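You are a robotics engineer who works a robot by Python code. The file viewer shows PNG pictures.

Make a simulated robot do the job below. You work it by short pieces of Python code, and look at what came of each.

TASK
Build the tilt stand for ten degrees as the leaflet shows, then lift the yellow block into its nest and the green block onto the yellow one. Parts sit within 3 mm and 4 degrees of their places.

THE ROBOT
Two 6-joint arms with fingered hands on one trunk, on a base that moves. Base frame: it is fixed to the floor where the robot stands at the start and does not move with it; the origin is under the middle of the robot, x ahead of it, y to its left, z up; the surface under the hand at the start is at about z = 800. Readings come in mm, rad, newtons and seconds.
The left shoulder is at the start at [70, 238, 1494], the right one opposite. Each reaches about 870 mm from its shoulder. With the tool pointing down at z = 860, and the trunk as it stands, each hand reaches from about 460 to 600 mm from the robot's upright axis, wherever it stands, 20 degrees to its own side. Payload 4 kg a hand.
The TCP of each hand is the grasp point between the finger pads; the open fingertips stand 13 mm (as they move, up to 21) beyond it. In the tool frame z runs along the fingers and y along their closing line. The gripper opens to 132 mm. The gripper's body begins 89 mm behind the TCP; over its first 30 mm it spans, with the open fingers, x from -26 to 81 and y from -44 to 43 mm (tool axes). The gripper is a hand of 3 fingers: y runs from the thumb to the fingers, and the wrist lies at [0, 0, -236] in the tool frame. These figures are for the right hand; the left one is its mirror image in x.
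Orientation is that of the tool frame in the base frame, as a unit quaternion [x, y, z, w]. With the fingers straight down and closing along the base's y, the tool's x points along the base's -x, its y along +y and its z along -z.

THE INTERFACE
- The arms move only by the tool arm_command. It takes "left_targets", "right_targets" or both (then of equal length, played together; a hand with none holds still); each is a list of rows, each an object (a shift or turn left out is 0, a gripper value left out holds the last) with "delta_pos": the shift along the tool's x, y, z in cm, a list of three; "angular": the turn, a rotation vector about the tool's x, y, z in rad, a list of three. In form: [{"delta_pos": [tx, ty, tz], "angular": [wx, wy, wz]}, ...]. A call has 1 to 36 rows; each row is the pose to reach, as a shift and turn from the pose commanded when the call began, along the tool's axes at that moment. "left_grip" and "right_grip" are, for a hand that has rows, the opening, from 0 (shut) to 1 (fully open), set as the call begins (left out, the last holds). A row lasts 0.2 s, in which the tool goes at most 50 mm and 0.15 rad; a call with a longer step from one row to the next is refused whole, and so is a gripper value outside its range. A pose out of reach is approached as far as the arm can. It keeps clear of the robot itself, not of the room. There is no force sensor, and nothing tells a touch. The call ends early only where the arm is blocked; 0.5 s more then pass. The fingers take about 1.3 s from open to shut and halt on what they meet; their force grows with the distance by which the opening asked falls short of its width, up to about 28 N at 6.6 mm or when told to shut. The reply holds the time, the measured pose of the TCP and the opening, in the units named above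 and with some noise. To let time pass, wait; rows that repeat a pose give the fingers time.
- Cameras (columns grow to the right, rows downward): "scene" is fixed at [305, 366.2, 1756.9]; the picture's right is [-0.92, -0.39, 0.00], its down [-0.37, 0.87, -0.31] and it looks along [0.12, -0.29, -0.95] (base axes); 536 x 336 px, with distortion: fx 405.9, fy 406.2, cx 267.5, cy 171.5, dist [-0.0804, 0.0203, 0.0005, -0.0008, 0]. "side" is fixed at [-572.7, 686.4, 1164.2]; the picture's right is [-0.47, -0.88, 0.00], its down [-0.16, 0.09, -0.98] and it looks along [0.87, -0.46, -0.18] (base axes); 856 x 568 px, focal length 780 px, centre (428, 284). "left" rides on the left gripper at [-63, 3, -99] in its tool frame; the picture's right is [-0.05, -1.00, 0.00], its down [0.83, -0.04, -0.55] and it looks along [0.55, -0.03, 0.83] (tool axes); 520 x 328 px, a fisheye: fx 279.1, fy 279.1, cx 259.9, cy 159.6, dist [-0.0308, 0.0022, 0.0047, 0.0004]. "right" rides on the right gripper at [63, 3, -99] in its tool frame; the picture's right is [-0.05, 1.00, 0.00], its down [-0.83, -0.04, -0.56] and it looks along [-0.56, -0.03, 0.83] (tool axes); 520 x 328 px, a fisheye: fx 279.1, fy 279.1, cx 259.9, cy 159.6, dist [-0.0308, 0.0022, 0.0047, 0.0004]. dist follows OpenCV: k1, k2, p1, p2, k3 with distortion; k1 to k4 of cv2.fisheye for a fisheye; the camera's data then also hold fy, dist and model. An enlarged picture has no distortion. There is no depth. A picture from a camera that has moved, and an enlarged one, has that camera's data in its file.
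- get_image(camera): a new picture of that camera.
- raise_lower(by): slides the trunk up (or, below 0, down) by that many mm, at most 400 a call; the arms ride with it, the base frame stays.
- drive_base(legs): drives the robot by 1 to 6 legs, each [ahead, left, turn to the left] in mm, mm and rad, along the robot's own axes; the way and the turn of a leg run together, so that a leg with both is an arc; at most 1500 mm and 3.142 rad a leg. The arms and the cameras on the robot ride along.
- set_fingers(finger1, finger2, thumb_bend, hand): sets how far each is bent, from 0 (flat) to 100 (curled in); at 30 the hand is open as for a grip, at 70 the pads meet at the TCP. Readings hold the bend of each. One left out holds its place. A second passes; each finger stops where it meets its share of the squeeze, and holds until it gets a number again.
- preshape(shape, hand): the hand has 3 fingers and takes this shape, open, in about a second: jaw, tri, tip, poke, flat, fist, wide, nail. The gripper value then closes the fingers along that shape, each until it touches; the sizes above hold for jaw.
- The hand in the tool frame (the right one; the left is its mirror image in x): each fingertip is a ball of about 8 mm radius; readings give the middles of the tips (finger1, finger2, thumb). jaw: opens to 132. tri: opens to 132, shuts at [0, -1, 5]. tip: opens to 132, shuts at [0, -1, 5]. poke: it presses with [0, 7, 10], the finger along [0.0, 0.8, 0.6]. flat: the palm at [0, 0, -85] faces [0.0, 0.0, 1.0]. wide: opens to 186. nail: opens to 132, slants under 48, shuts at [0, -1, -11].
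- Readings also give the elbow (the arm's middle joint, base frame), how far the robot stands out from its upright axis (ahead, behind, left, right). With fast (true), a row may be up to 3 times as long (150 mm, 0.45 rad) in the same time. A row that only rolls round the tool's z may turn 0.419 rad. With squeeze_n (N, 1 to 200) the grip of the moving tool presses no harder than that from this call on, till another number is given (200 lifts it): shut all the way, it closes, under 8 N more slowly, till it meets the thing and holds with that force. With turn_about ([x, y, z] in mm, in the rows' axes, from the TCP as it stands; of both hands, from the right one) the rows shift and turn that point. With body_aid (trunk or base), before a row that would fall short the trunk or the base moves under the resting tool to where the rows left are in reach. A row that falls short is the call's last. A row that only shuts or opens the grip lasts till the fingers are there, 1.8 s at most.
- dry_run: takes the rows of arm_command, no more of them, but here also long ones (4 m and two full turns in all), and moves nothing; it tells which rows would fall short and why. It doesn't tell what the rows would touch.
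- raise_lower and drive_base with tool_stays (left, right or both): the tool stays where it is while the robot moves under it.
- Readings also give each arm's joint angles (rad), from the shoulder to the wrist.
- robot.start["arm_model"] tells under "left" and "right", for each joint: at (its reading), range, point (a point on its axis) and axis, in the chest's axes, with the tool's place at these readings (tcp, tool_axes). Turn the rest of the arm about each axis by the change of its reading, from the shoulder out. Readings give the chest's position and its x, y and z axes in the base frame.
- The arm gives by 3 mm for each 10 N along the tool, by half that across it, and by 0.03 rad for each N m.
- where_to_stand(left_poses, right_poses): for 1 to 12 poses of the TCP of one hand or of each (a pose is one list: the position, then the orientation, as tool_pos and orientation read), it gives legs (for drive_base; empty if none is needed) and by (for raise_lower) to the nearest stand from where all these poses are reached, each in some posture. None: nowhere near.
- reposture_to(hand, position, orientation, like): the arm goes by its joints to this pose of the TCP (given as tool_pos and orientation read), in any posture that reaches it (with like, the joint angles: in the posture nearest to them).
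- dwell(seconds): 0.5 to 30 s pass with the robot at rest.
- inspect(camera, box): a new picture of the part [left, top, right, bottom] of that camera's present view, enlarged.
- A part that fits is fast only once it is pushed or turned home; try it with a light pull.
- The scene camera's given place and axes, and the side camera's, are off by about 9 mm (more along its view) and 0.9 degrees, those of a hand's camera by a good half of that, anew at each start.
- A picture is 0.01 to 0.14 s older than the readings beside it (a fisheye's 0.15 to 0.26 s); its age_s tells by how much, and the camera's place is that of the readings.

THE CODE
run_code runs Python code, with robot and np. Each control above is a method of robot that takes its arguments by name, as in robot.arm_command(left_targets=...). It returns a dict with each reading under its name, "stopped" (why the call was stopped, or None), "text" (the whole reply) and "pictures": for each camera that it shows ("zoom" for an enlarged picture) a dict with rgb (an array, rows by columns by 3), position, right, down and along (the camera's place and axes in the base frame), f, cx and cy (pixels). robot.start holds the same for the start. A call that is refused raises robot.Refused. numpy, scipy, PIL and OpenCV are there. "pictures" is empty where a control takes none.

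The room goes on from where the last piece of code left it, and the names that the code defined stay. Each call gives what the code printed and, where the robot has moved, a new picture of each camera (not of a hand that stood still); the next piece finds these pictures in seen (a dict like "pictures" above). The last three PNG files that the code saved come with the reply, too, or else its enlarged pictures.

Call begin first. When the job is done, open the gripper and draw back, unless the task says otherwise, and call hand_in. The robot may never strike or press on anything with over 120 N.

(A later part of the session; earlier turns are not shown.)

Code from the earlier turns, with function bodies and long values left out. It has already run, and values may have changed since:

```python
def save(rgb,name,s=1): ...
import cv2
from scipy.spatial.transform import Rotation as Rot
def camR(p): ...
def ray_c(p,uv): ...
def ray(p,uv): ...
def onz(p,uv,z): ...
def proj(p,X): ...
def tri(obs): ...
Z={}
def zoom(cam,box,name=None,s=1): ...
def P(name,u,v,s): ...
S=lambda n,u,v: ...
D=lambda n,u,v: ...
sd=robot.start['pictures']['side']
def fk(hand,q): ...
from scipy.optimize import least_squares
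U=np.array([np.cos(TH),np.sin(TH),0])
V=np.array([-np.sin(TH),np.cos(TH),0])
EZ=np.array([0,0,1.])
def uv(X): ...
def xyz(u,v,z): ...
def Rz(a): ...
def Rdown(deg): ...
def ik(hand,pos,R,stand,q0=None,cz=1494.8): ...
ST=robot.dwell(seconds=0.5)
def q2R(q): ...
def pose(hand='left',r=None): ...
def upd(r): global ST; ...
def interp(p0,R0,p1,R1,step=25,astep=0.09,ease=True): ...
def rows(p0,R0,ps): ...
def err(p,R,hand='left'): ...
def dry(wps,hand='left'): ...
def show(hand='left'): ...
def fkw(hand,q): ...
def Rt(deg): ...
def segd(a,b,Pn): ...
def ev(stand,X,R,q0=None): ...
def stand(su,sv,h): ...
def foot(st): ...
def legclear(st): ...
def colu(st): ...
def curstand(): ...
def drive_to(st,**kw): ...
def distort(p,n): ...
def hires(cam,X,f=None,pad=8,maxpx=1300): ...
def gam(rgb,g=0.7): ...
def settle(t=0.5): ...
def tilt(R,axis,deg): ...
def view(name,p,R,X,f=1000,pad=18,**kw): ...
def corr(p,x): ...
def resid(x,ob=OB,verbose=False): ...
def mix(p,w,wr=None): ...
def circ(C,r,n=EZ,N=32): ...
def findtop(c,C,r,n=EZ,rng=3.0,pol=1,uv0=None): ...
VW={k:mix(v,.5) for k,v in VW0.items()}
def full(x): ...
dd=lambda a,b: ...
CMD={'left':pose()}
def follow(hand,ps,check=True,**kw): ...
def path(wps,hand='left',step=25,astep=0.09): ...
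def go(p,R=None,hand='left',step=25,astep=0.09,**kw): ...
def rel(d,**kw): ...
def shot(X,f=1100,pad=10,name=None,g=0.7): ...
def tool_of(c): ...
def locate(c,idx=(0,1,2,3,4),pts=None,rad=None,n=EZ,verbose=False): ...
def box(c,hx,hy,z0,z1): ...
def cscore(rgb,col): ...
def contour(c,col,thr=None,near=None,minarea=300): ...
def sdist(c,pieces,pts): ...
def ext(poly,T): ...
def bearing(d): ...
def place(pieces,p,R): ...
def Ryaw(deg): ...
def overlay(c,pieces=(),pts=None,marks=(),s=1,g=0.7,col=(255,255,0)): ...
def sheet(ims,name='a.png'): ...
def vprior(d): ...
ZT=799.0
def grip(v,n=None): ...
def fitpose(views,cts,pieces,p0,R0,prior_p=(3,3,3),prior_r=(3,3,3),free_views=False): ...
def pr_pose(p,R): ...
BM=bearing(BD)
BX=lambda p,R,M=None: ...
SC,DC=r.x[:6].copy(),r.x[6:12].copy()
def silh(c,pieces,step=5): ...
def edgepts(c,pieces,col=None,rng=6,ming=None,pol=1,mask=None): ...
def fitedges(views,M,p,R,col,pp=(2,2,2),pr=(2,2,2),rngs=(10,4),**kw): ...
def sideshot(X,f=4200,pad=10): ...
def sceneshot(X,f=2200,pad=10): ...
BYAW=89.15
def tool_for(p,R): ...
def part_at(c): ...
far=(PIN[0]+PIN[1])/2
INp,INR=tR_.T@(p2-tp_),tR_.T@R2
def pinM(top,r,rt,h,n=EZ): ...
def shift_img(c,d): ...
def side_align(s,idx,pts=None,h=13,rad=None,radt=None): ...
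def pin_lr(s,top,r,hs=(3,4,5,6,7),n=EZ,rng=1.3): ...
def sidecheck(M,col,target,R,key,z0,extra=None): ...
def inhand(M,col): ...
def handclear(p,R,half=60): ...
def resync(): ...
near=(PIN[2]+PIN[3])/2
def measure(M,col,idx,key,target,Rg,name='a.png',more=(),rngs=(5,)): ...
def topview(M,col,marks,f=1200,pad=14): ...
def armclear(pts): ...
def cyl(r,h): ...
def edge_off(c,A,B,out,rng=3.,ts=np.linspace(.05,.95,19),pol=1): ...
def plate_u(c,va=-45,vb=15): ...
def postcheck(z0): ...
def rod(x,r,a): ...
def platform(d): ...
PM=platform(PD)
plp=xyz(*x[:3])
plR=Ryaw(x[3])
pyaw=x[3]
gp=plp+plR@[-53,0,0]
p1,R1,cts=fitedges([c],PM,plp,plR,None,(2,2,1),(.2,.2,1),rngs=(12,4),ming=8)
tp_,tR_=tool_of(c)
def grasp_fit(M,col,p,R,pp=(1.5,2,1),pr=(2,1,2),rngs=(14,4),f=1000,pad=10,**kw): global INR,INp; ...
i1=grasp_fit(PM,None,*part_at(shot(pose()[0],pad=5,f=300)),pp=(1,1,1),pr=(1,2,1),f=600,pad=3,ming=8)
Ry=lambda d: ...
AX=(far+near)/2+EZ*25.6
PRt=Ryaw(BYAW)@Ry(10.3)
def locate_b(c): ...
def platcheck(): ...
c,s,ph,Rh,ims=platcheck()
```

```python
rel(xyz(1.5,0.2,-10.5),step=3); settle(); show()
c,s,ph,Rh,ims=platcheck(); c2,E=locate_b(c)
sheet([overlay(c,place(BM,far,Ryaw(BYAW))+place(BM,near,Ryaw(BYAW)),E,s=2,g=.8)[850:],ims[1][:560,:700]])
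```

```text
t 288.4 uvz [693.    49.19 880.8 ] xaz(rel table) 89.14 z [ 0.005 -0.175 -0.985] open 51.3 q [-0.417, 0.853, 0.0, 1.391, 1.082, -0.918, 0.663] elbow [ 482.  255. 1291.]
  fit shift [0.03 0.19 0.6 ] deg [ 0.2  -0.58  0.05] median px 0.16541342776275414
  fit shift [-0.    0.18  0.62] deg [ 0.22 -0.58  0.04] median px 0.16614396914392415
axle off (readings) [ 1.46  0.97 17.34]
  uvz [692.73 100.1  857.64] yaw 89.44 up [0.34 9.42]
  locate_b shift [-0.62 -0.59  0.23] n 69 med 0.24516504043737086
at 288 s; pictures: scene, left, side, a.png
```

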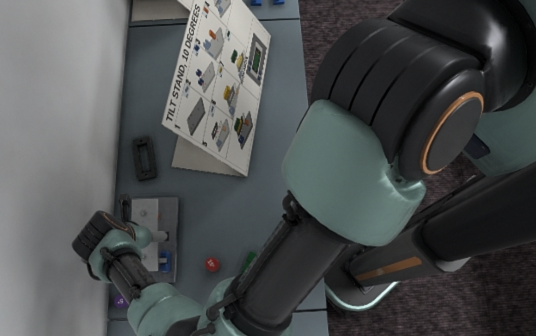

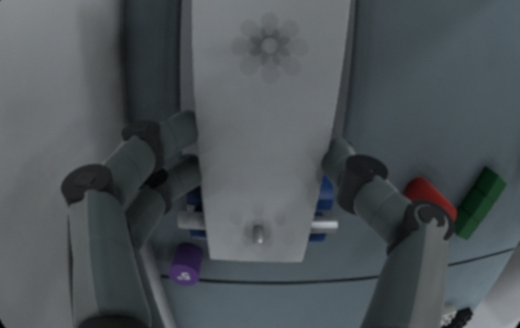

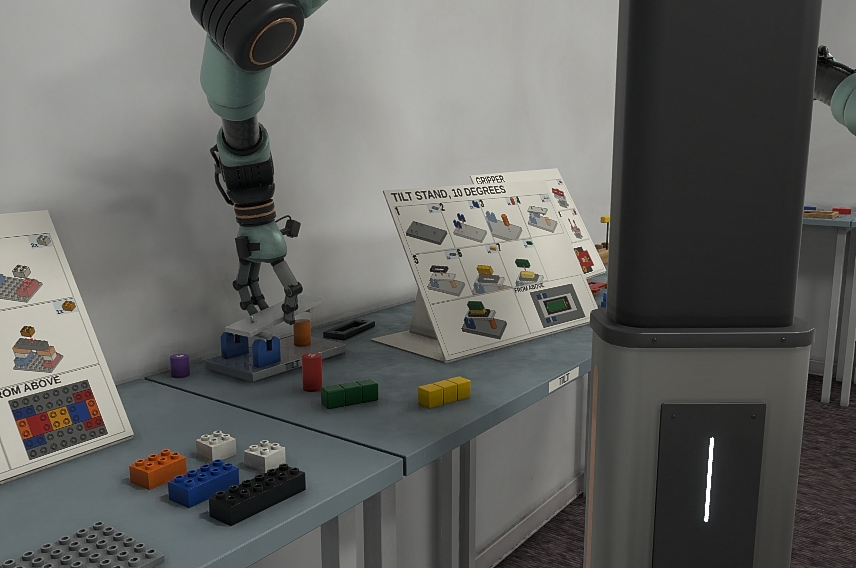

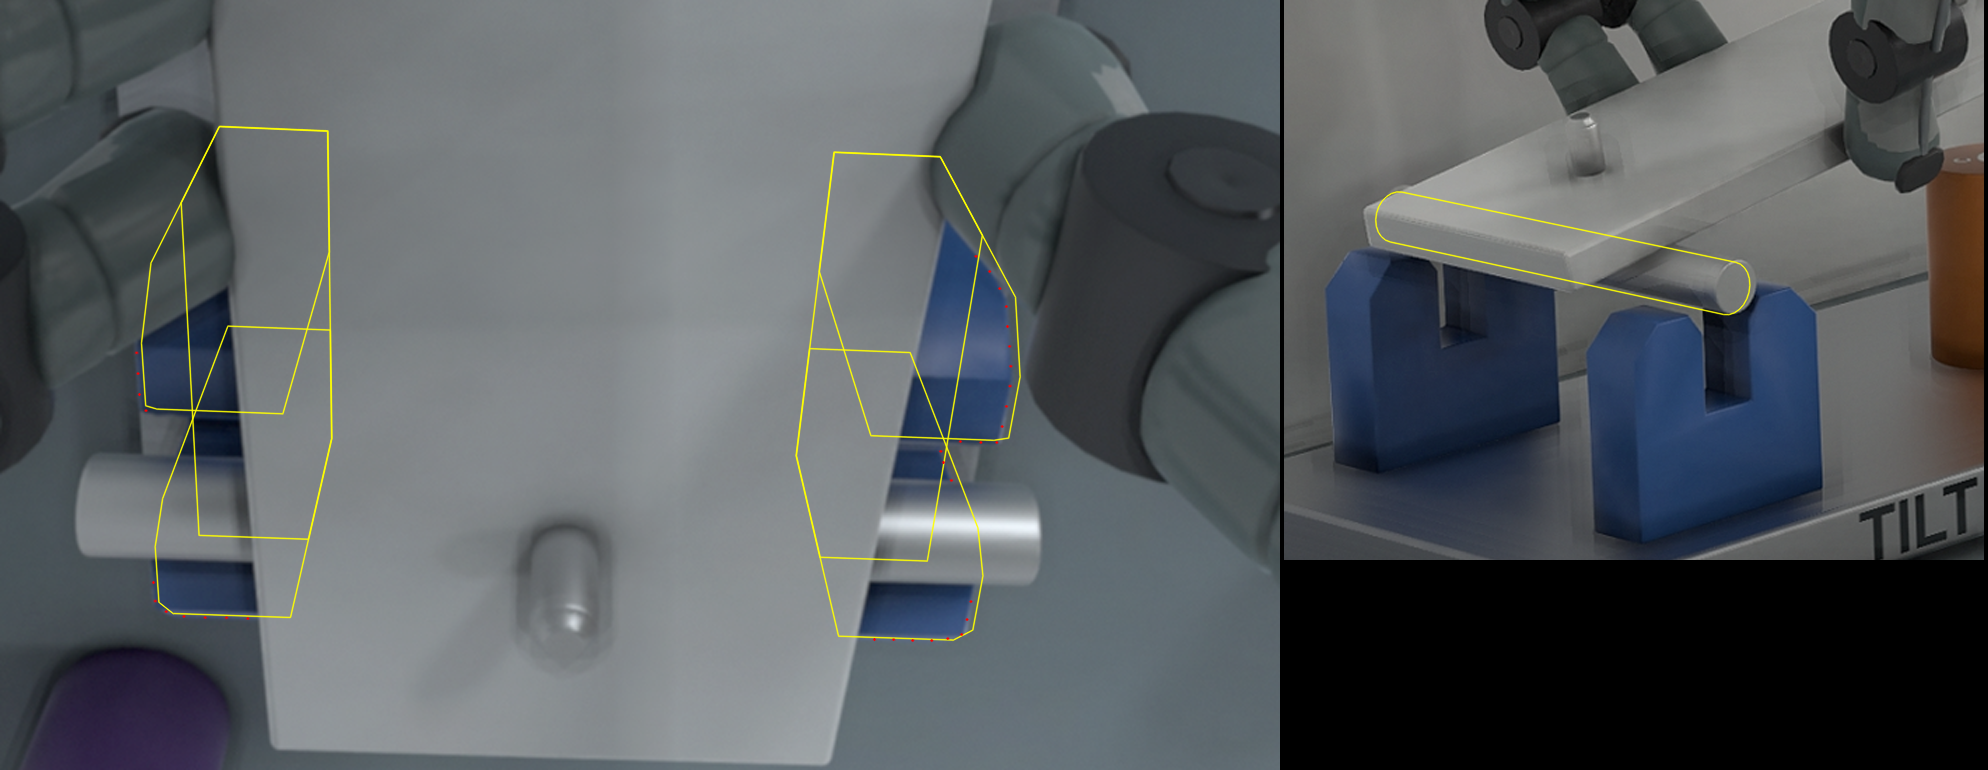

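```python
rel(xyz(-0.7,0,-6),step=2); rel(xyz(0,0,-8),step=2); settle(); show()
c,s,ph,Rh,ims=platcheck(); c2,E=locate_b(c)
s=sideshot(np.r_[BX(ph,Rh,PM),BX(far,Ryaw(BYAW)),BX(near,Ryaw(BYAW))],f=4600,pad=4)
save(gam(cv2.resize(s['rgb'],None,fx=1.5,fy=1.5,interpolation=cv2.INTER_CUBIC),.8),'a.png')
```

```text
t 292.3 uvz [691.92  49.71 866.3 ] xaz(rel table) 89.14 z [ 0.005 -0.175 -0.985] open 51.3 q [-0.386, 0.812, 0.0, 1.34, 1.059, -0.916, 0.623] elbow [ 477.  249. 1279.]
  fit shift [-0.05  0.16  0.57] deg [ 0.35 -0.6   0.03] median px 0.12816806797000524
  fit shift [-0.1   0.15  0.62] deg [ 0.33 -0.62  0.03] median px 0.051047846121168305
axle off (readings) [0.9  1.51 3.92]
  uvz [692.16 100.64 844.22] yaw 89.43 up [0.44 9.38]
  locate_b shift [-1.35 -1.02  0.34] n 113 med 0.4329927135881917
at 292 s; pictures: scene, left, side, a.png
```

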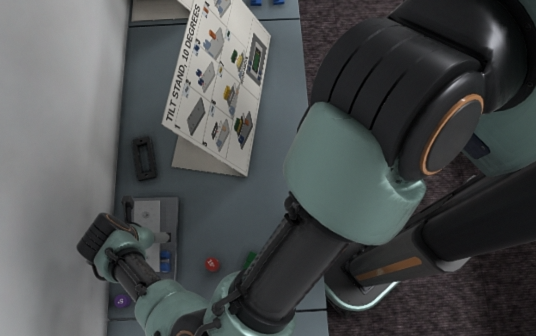

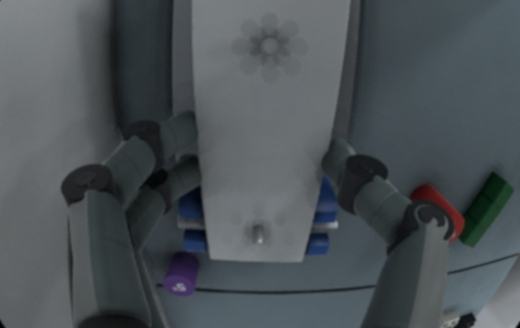

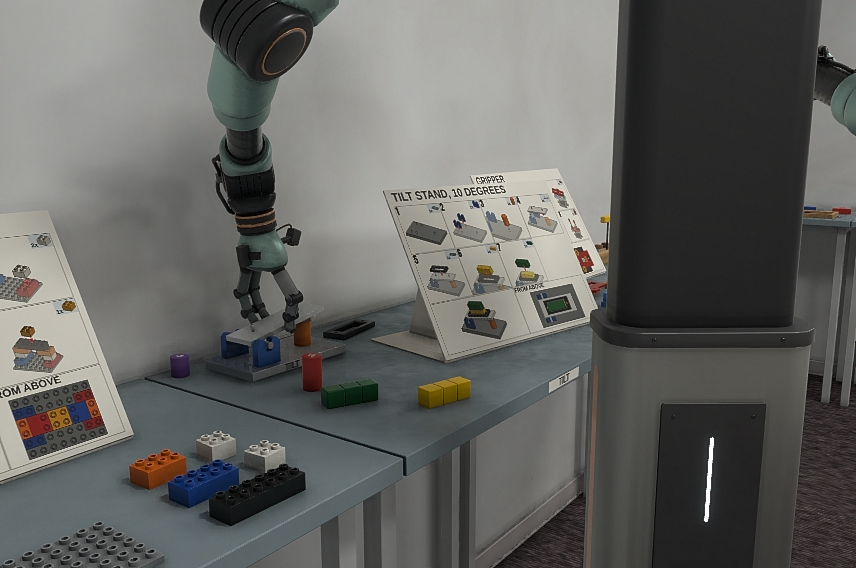

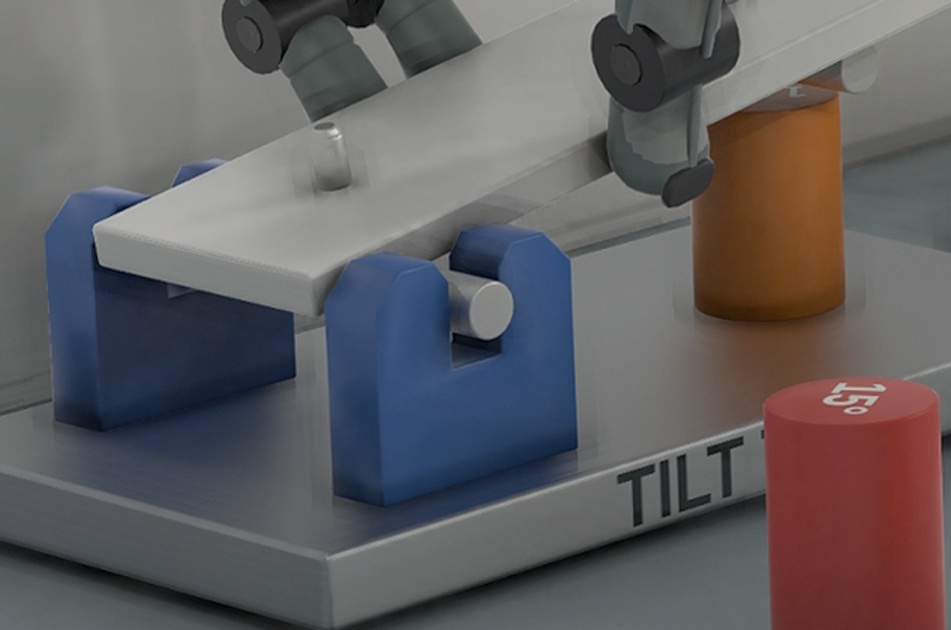

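```python
rel(xyz(0.3,0,-5.2),step=1.5); settle(); show()
grip(70/132); settle()
nrm=CMD['left'][1][:,2]*-1
rel(nrm*45,step=8); go(xyz(688,25,945),tilt(Rt(89.15),U,-8),left_grip=0.8); settle(); show()
PRf=Ryaw(BYAW)@Ry(10)
c=shot(np.r_[BX(AX,PRf,PM),BX(far,Ryaw(BYAW)),BX(near,Ryaw(BYAW))],f=900,pad=4); c2,E=locate_b(c)
ph,Rh,cts=fitedges([c2],PM[:1],AX,PRf,None,(1,2,1),(.3,.5,1),rngs=(10,4),ming=6); print('axle off',uv(ph-AX)); pr_pose(ph,Rh)
s=sideshot(np.r_[BX(AX,PRf,PM),BX(far,Ryaw(BYAW)),BX(near,Ryaw(BYAW))],f=4600,pad=10)
sheet([overlay(c2,place(PM,ph,Rh),g=.9),gam(cv2.resize(s['rgb'],None,fx=1.4,fy=1.4,interpolation=cv2.INTER_CUBIC),.8)])
```

```text
t 294.5 uvz [692.32  49.63 862.5 ] xaz(rel table) 89.14 z [ 0.005 -0.175 -0.985] open 51.3 q [-0.372, 0.796, 0.0, 1.319, 1.052, -0.916, 0.607] elbow [ 474.  243. 1277.]
opening 69.2 [[-11.9, 42.7, 5.4], [11.9, 42.3, 4.9], [0.3, -43.7, 3.6]]
t 300.5 uvz [685.9  25.5 944.9] xaz(rel table) 89.01 z [ 0.006 -0.139 -0.99 ] open 103.4 q [-0.511, 1.038, 0.0, 1.642, 1.093, -0.979, 0.932] elbow [ 516.  273. 1338.]
  locate_b shift [-0.16 -0.73 -0.27] n 98 med 0.173951086935132
  fit shift [ 0.47  0.6  -0.06] deg [0.   0.06 0.27] median px 0.09629249440757803
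  fit shift [ 0.46  0.6  -0.16] deg [0.   0.12 0.27] median px 0.028672537639010898
axle off [-0.6   0.43 -0.24]
  uvz [690.67  99.56 840.06] yaw 89.43 up [ 0.15 10.07]
at 301 s; pictures: scene, left, side, a.png
```

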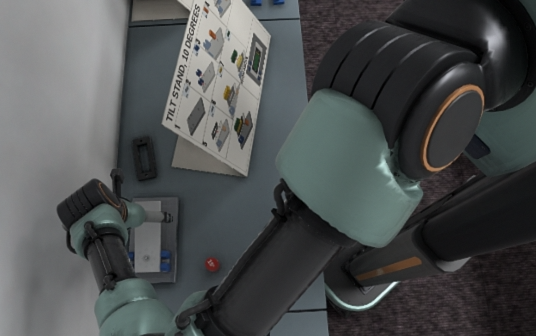

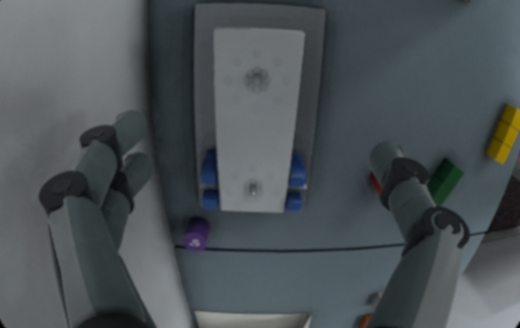

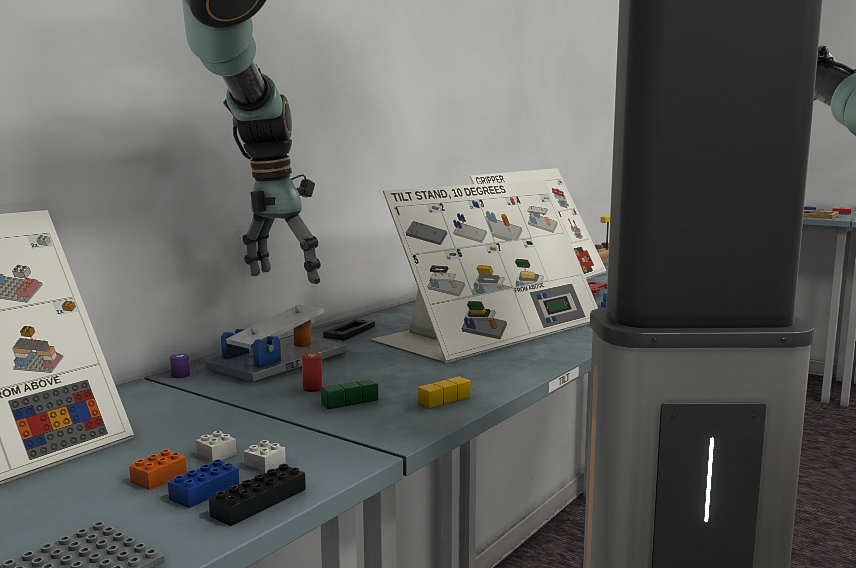

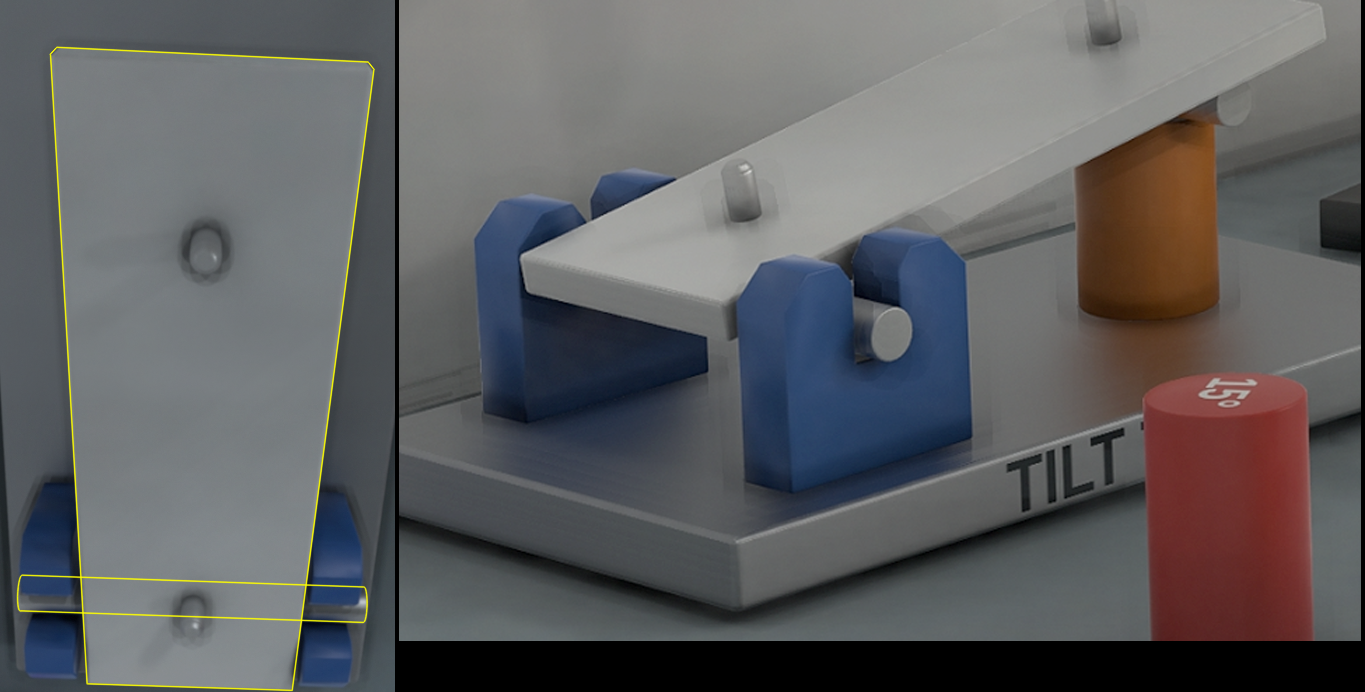

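```python
PLp,PLR=ph.copy(),Rh.copy(); nrm=PLR[:,2].copy()
PPIN=np.array([PLp+PLR@[-8.8,0,23.3],PLp+PLR@[-102.6,0,23.3]]); print([uv(p) for p in PPIN])
VW['platside']=sideshot(np.r_[BX(AX,PRf,PM),PPIN],f=4680,pad=8); VW['plattop']=c2
n1,n2=VW['n1'],VW['n2']
for a,b in [((219,464),(182,597)),((415,440),(351,579)),((311,417),(261,563)),((234,397),(196,546)),((377,377),(318,534))]:
    X,e=tri([(n1,a),(n2,b)]); print(uv(X),np.round(e,2))
zt=810.5
Q=onz(n2,[(68,143),(301,108),(351,579),(182,597),(192,175),(261,563),(123,223),(274,200),(318,534),(196,546)],zt)
cen=Q[:4].mean(0); ax_=(Q[2]+Q[3]-Q[0]-Q[1]); nyaw=np.degrees(np.arctan2(ax_@V,ax_@U)); print(uv(cen),nyaw); print((Q-cen)@Ryaw(nyaw))
sd3=corr(Z['d3'],DC); print('side heights',[ (np.linalg.norm(onz(sd3,np.array(t)/1.5,zt)-sd3['position'])*(b[1]-t[1])/1.5/sd3['f']).round(1) for t,b in [((148,534),(148,597)),((383,561),(383,626)),((727,409),(727,471))]])
sheet([overlay(VW['platside'],marks=[circ(p,1.9,nrm) for p in PPIN]+[circ(p-nrm*11.1,2.8,nrm) for p in PPIN],s=2.2,g=.9)[:520]])
```

```text
[array([690.64,  94.99, 864.55]), array([689.72,   2.66, 881.03])]
[ 734.02 -102.75  811.18] [0.33 0.33]
[ 691.79 -110.79  811.17] [0.14 0.14]
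[ 714.58 -115.58  812.41] [0.21 0.21]
[ 730.81 -118.46  810.49] [0.42 0.42]
[ 701.53 -125.54  813.12] [0.23 0.23]
[ 723.29 -160.6   810.5 ] 101.10007372850818
[[-55.39 -21.87   0.  ]
 [-55.4   21.87   0.  ]
 [ 55.52  21.48   0.  ]
 [ 55.27 -21.48   0.  ]
 [-46.48  -0.03   0.  ]
 [ 47.35  -0.11   0.  ]
 [-39.4  -15.06   0.  ]
 [-39.68  14.78   0.  ]
 [ 40.55  14.77   0.  ]
 [ 39.94 -15.07   0.  ]]
side heights [np.float64(10.2), np.float64(10.3), np.float64(10.5)]
at 301 s; pictures: a.png
```

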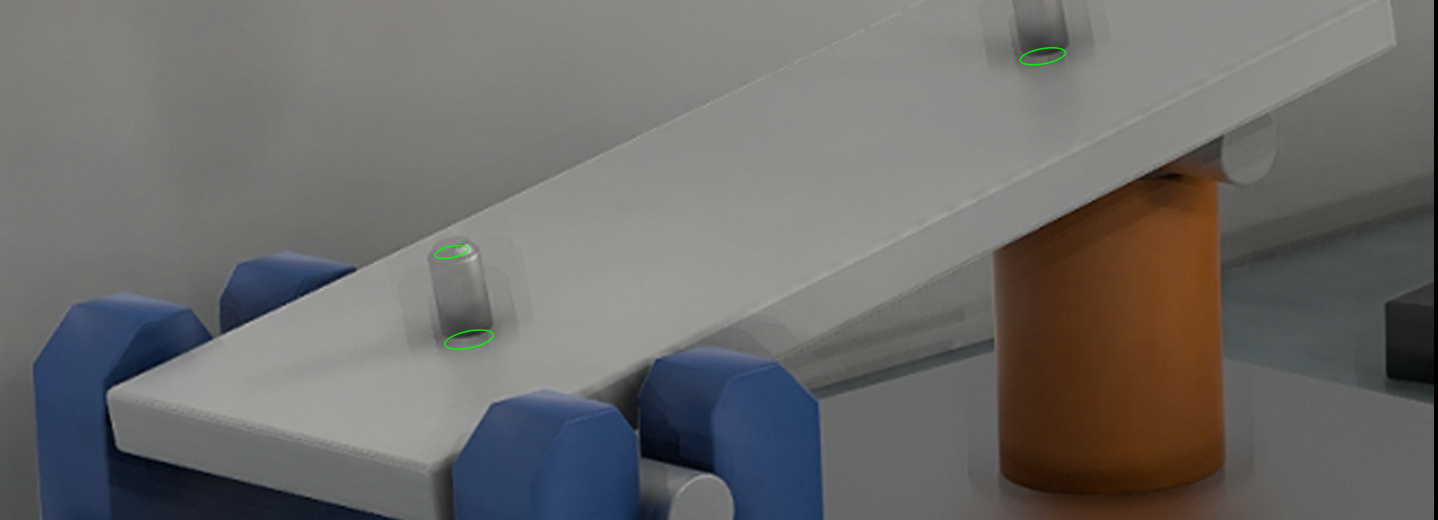

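```python
NP=cen.copy(); NP[2]=ZT; NH=10.8
NM=[np.array([[x,y,z] for x in (-55.4,55.4) for y in (-21.7,21.7) for z in (0,NH)])]
hp=xyz(715,-105,895)
for h in (-70,-75,-80):
    st=stand(96,-25,h)
    for X,R in ((NP+EZ*14,Rt(nyaw)),(hp,Rt(90))):
        q,e,m,_,pts=ev(st,X,R,q0=[-.5,.7,0,1.2,.9,-.9,1.]); print(h,q,round(e,1),round(m,2),round(armclear(pts)),round(legclear(st)))
print(handclear(NP+EZ*14,Rt(nyaw),75),handclear(hp,Rt(90),75))
go(xyz(705,-20,935),Rt(90),left_grip=60/132); go(xyz(715,-85,925),step=15); go(hp,step=12); show()
stB=stand(96,-25,-77); drive_to(stB,tool_stays='left'); resync(); show()
```

```text
-70 [ 0.04  0.59  0.    0.87  0.7  -1.04  0.99] 0.0 0.84 71 69
-70 [-0.39  0.9   0.    1.39  0.96 -1.08  1.07] 0.0 0.76 128 69
-75 [-0.1   0.67  0.    0.92  0.83 -0.99  1.03] 0.0 0.88 77 61
-75 [-0.58  1.02  0.    1.41  1.11 -0.91  1.14] 0.0 0.57 128 61
-80 [-0.23  0.74  0.    0.95  0.97 -0.92  1.07] 0.0 0.91 83 51
-80 [-0.79  1.12  0.    1.42  1.27 -0.72  1.19] 0.0 0.36 128 51
{'fingers': 112, 'body': 50, 'cam': 141} {'fingers': 65, 'body': 50, 'cam': 89}
t 305.7 uvz [ 715.94 -105.2   894.2 ] xaz(rel table) 89.83 z [-0.     0.004 -1.   ] open 59.6 q [0.141, 0.469, 0.0, 1.211, 0.469, -1.393, 0.759] elbow [ 484.   98. 1218.]
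[[0.0, 0.0, -0.42211791851710806]] [97.8, 20.5, -0.878]
t 310.0 uvz [718.1  -97.12 896.3 ] xaz(rel table) 90.66 z [ 0.  0. -1.] open 59.6 q [-0.649, 1.054, 0.0, 1.407, 1.171, -0.848, 1.155] elbow [ 595.  100. 1350.]
at 310 s; pictures: scene, right, left, side
```

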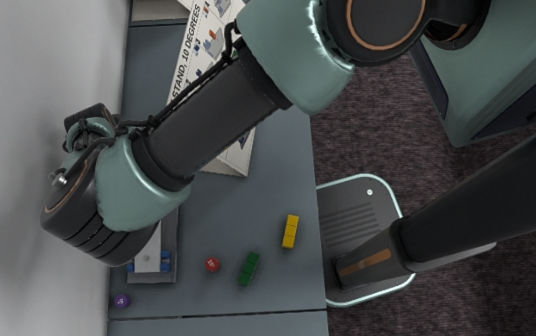

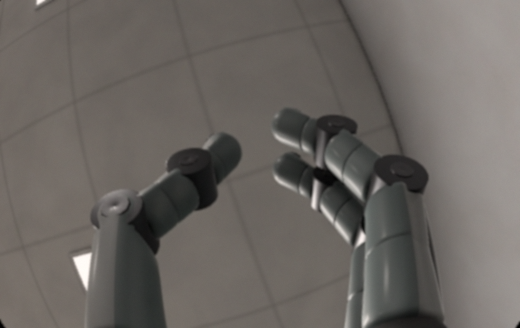

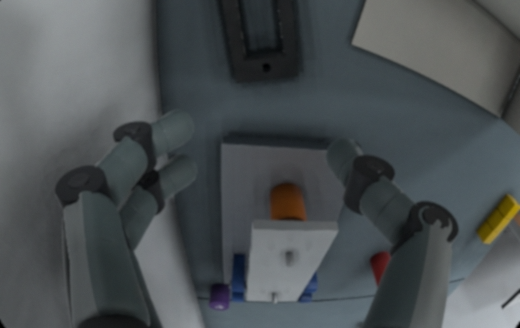

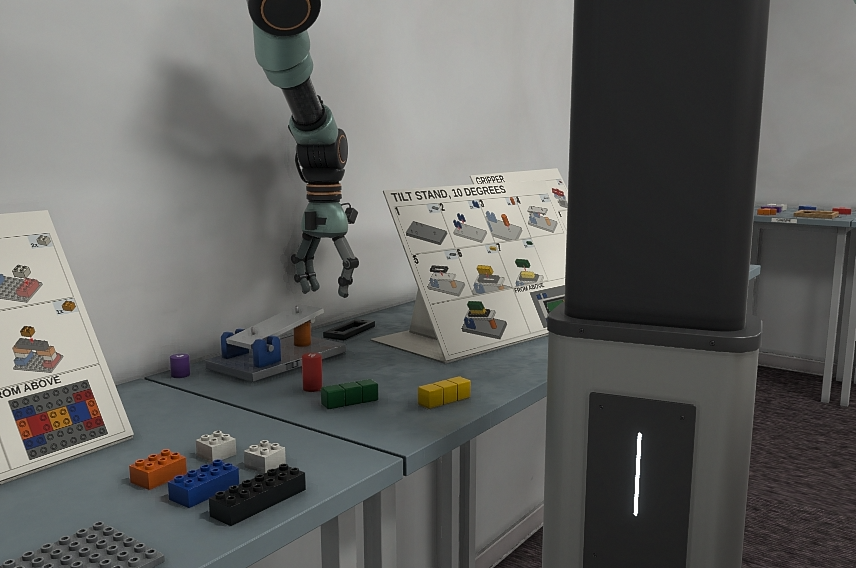

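```python
sdl=corr(sd,DC)
ims=[]
mk=[np.array([xyz(u,v,0) for v in np.linspace(-1500,300,20)]) for u in (780,800,820,840)]
im=overlay(sdl,marks=mk,s=4,g=.7)[1750:2272,1850:2500]
c=shot(np.array([xyz(u,v,799) for u in (770,830) for v in (-150,-20)]),f=900,pad=2)
sheet([im,overlay(c,marks=[np.array([xyz(794,v,799) for v in (-150,-20)])],g=.7)])
```

```text
at 310 s; pictures: a.png
```

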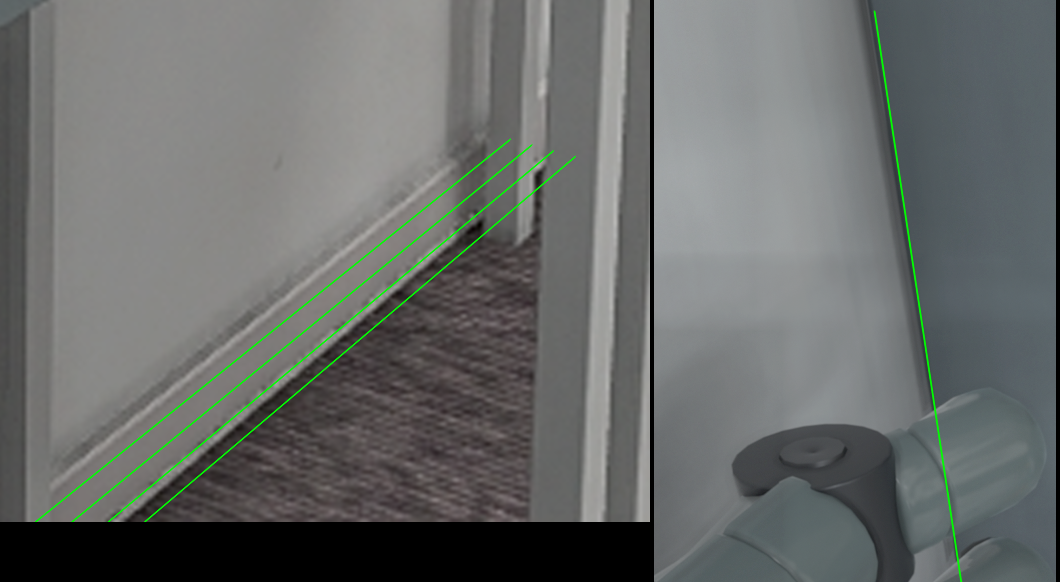

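```python
go(NP+xyz(-1,0,80),Rt(nyaw),step=12,left_grip=55/132); go(NP+EZ*36,step=10); settle(); show(); print(ST['left_fingertips'])
def nestmarks(p,R): 
    return [circ(p+R@[x,0,NH],3.15,R[:,2]) for x in (-46.9,46.9)]+[np.array([[-55.4,-21.7,NH],[55.4,-21.7,NH],[55.4,21.7,NH],[-55.4,21.7,NH]])@R.T+p,np.array([[-39.9,-14.9,NH],[39.9,-14.9,NH],[39.9,14.9,NH],[-39.9,14.9,NH]])@R.T+p]
c=shot(BX(NP,Ryaw(nyaw),NM),f=900,pad=6); p1,R1,cts=fitedges([c],NM,NP,Ryaw(nyaw),None,(2,2,1),(.2,.2,1),rngs=(12,5),ming=3,pol=-1); tp_,tR_=tool_of(c); print('nest in tool',tR_.T@(p1-tp_))
s=sideshot(BX(NP,Ryaw(nyaw),NM),f=4600,pad=40)
sheet([overlay(c,(),cts[0],nestmarks(p1,R1),g=.55),gam(cv2.resize(s['rgb'],None,fx=1.4,fy=1.4,interpolation=cv2.INTER_CUBIC),.7)])
```

```text
t 315.3 uvz [ 720.12 -161.86  834.3 ] xaz(rel table) 101.38 z [ 0.     0.003 -1.   ] open 55.0 q [-0.19, 0.733, 0.0, 1.047, 0.88, -1.014, 1.126] elbow [ 548.   28. 1255.]
[[-11.4, 35.2, 4.8], [12.1, 34.9, 4.9], [0.0, -36.4, 3.3]]
  fit shift [-0.96  0.24  3.47] deg [-0.01  3.92  0.2 ] median px 1.3188901512869204
  fit shift [-0.91  0.43  3.27] deg [0.05 3.79 0.36] median px 0.8058403613041527
nest in tool [-0.32  2.46 32.16]
at 315 s; pictures: scene, left, side, a.png
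```

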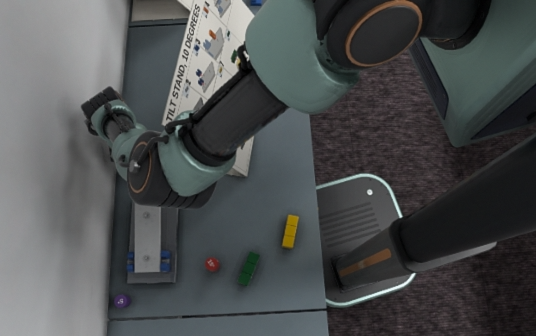

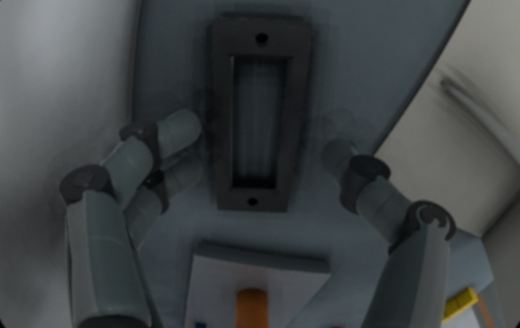

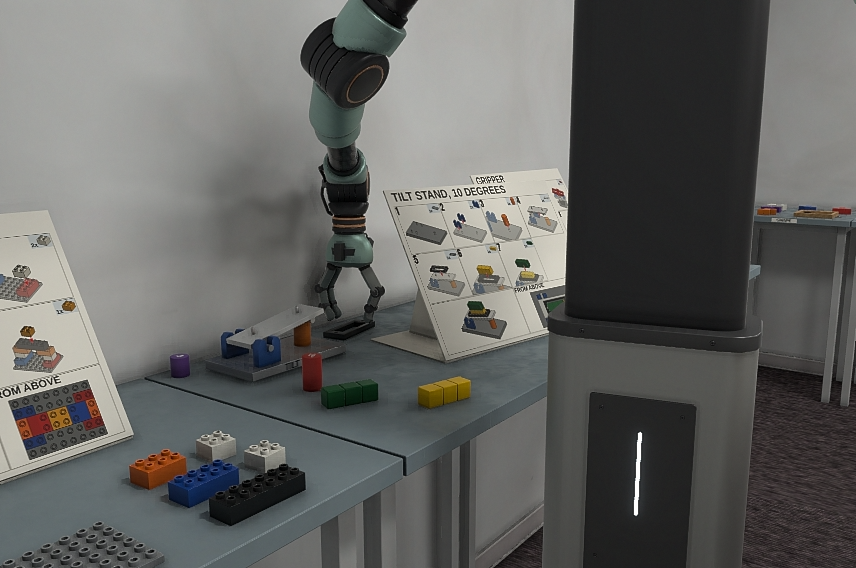

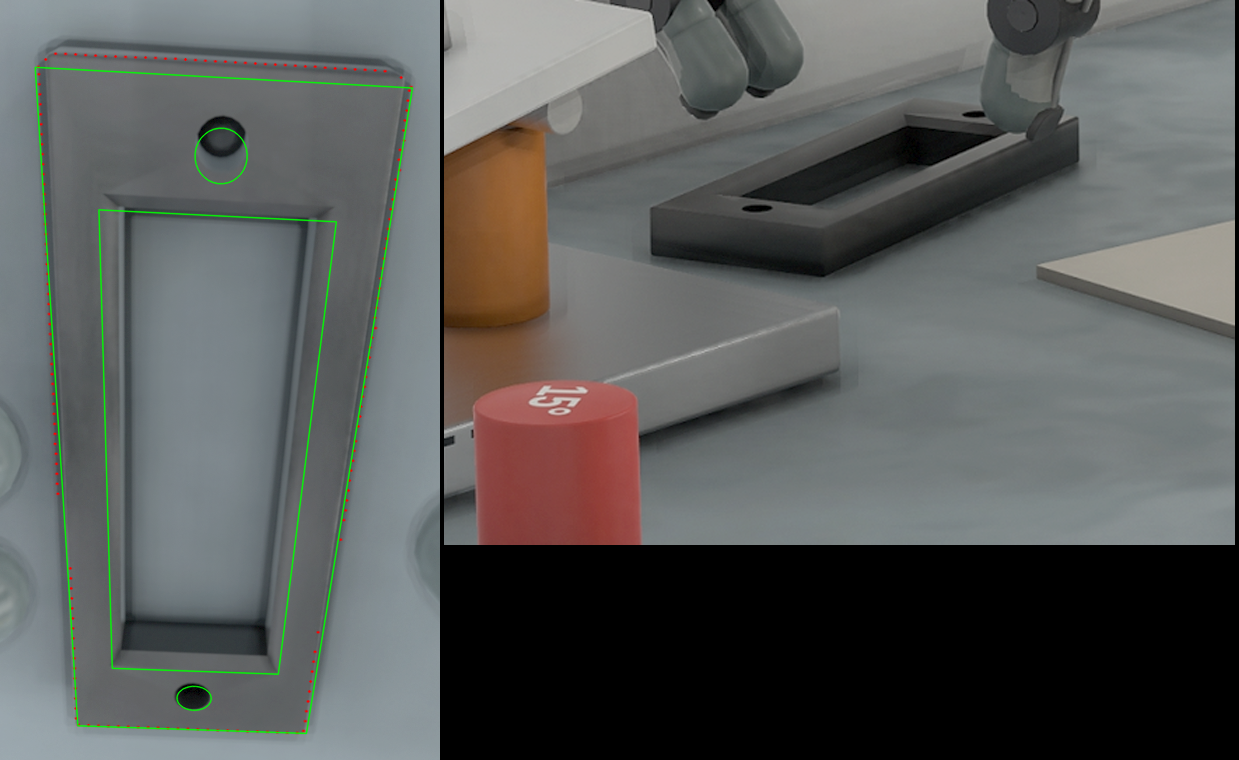

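```python
NPT={'h-':[-46.9,0,NH],'h+':[46.9,0,NH],'c--':[-39.9,-14.9,NH],'c-+':[-39.9,14.9,NH],'c++':[39.9,14.9,NH],'c+-':[39.9,-14.9,NH],'o++':[55.4,21.6,NH],'o+-':[55.4,-21.6,NH],'o--':[-55.4,-21.6,NH],'o-+':[-55.4,21.6,NH]}
def fitpts(c,ob,p0,R0,pp=(3,3,2),pr=(1,1,2),M=NPT,sig=1.5):
    X=np.array([M[k] for k in ob],float); q=np.array(list(ob.values()),float)
    def g(x): return p0+R0@x[:3],R0@Rot.from_rotvec(x[3:]).as_matrix()
    def f(x): p,R=g(x); return np.r_[(proj(c,X@R.T+p)-q).ravel()/sig,x[:3]/pp,x[3:]/np.radians(pr)]
    r=least_squares(f,np.zeros(6),x_scale='jac'); print('  shift',r.x[:3],np.degrees(r.x[3:]),'px',np.round(r.fun[:-6]*sig,1)); return g(r.x)
p1,R1=fitpts(c,{'h-':(221.5,140.5),'h+':(194,697),'c--':(103,194),'c-+':(334,207),'c++':(280,672),'c+-':(112,666),'o++':(305,732),'o+-':(78,725)},NP,Ryaw(nyaw),pr=(.15,.15,1))
tp_,tR_=tool_of(c); print('nest in tool',tR_.T@(p1-tp_),'tool',uv(tp_),'cmd',uv(CMD['left'][0])); pr_pose(p1,R1)
tips=[tp_+tR_@np.array(t) for t in ST['left_fingertips']]
sheet([overlay(c,(),None,nestmarks(p1,R1),g=.55),overlay(s,(),None,nestmarks(p1,R1)[2:3]+[circ(t,8,s['along']) for t in tips],s=2,g=.7)[:450,250:]])
```

```text
shift [-0.8   0.54  0.41] [-0.    0.07  0.3 ] px [ 0.3  0.9  0.1 -0.3  1.   0.  -1.  -1.2 -1.6 -1.4  0.2 -1.3  1.3  2.  -0.4  1.4]
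nest in tool [-0.22  2.35 35.03] tool [ 720.55 -161.84  834.44] cmd [ 723.29 -160.6   835.  ]
  uvz [ 722.91 -161.49  799.41] yaw 101.4 up [-0.02  0.06]
at 315 s; pictures: a.png
```

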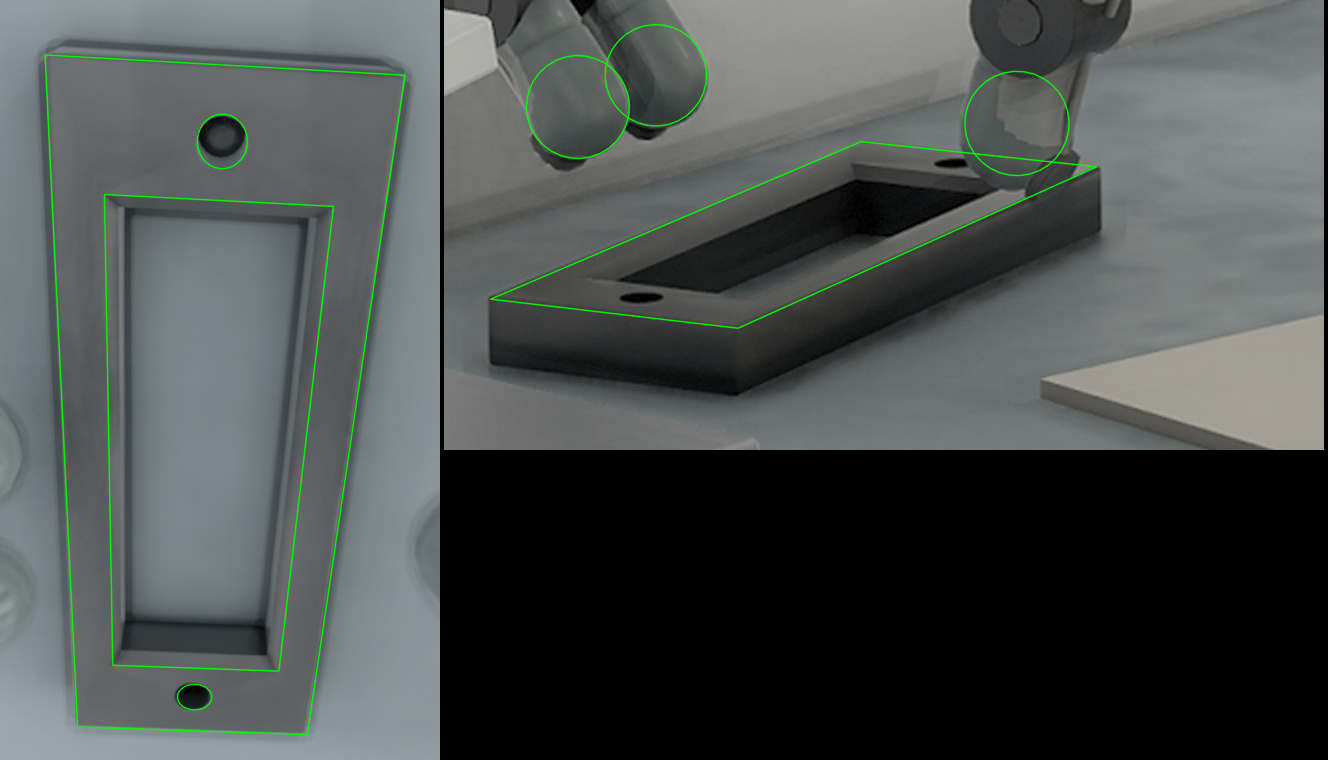

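```python
NP=p1.copy(); nyaw=101.4
rel(CMD['left'][1]@[0,2.4,12],step=4,left_grip=52/132); settle(); show()
rel([0,0,-8.3],step=2.5); settle(); show(); print(ST['left_fingertips'])
s=sideshot(BX(NP,Ryaw(nyaw),NM),f=4600,pad=25); i0=gam(cv2.resize(s['rgb'],None,fx=1.5,fy=1.5,interpolation=cv2.INTER_CUBIC),.7)
grip(0,14); settle(); show()
s=sideshot(BX(NP,Ryaw(nyaw),NM),f=4600,pad=25); i1=gam(cv2.resize(s['rgb'],None,fx=1.5,fy=1.5,interpolation=cv2.INTER_CUBIC),.7)
sheet([i0,i1])
```

```text
t 317.5 uvz [ 724.52 -162.89  822.5 ] xaz(rel table) 101.38 z [ 0.     0.003 -1.   ] open 50.7 q [-0.138, 0.705, 0.0, 0.96, 0.867, -0.995, 1.072] elbow [ 544.   17. 1249.]
t 319.5 uvz [ 724.93 -159.09  815.1 ] xaz(rel table) 101.38 z [ 0.     0.003 -1.   ] open 50.7 q [-0.119, 0.688, 0.0, 0.918, 0.86, -0.977, 1.047] elbow [ 539.   13. 1243.]
[[-12.7, 34.0, 5.2], [12.4, 34.5, 6.2], [-0.7, -35.1, 3.5]]
opening 38.7 [[-12.5, 27.6, 5.8], [11.4, 28.2, 5.0], [-0.1, -27.8, 3.4]]
t 321.3 uvz [ 725.02 -159.13  815.  ] xaz(rel table) 101.38 z [ 0.     0.003 -1.   ] open 38.6 q [-0.119, 0.688, 0.0, 0.918, 0.86, -0.977, 1.047] elbow [ 539.   13. 1243.]
at 321 s; pictures: scene, left, side, a.png
```

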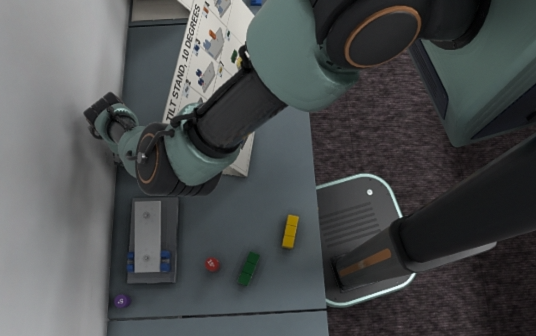

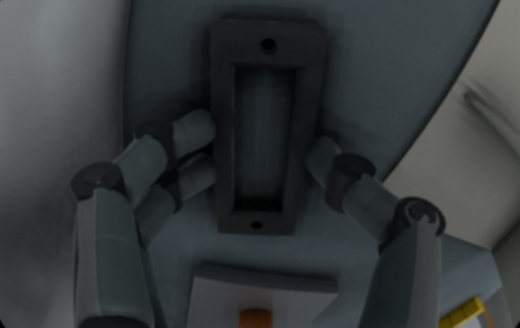

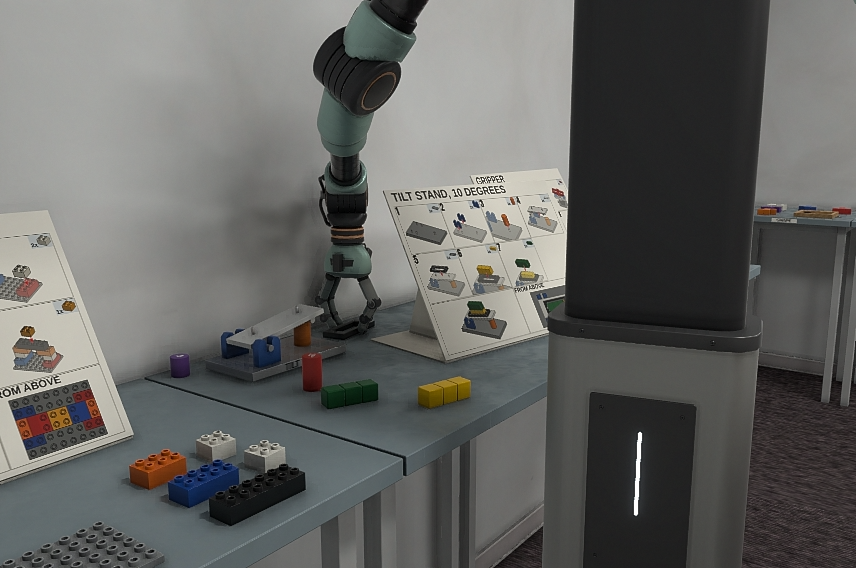

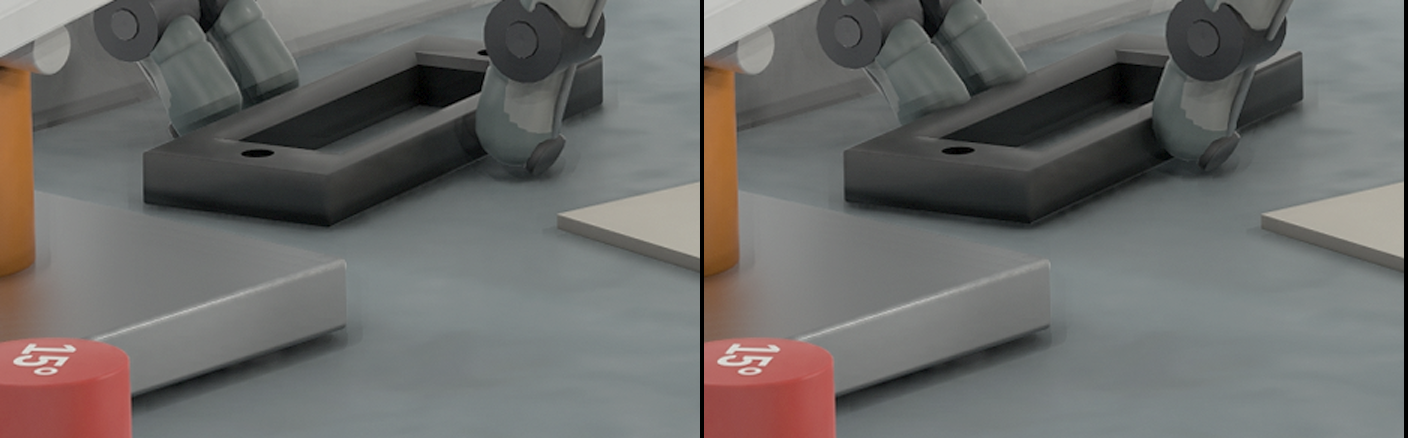

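```python
rel([0,0,10],step=3); settle(); show(); print(ST['left_fingertips'])
tp_,tR_=tool_of(shot(pose()[0],pad=5,f=300)); INp=np.array([-1.,-.3,15]); INR=np.diag([1.,-1,-1]); p,R=tp_+tR_@INp,tR_@INR
cN=shot(BX(p,R,NM),f=900,pad=6); s=sideshot(BX(NP,Ryaw(nyaw),NM),f=4600,pad=25)
sheet([gam(cN['rgb'],.55),gam(cv2.resize(s['rgb'],None,fx=1.5,fy=1.5,interpolation=cv2.INTER_CUBIC),.7)])
```

```text
t 323.5 uvz [ 724.41 -161.28  823.1 ] xaz(rel table) 101.38 z [ 0.     0.003 -1.   ] open 38.6 q [-0.15, 0.709, 0.0, 0.976, 0.871, -0.997, 1.08] elbow [ 544.   22. 1247.]
[[-12.5, 27.6, 5.8], [11.4, 28.2, 5.0], [-0.1, -27.8, 3.4]]
at 324 s; pictures: scene, left, side, a.png
```

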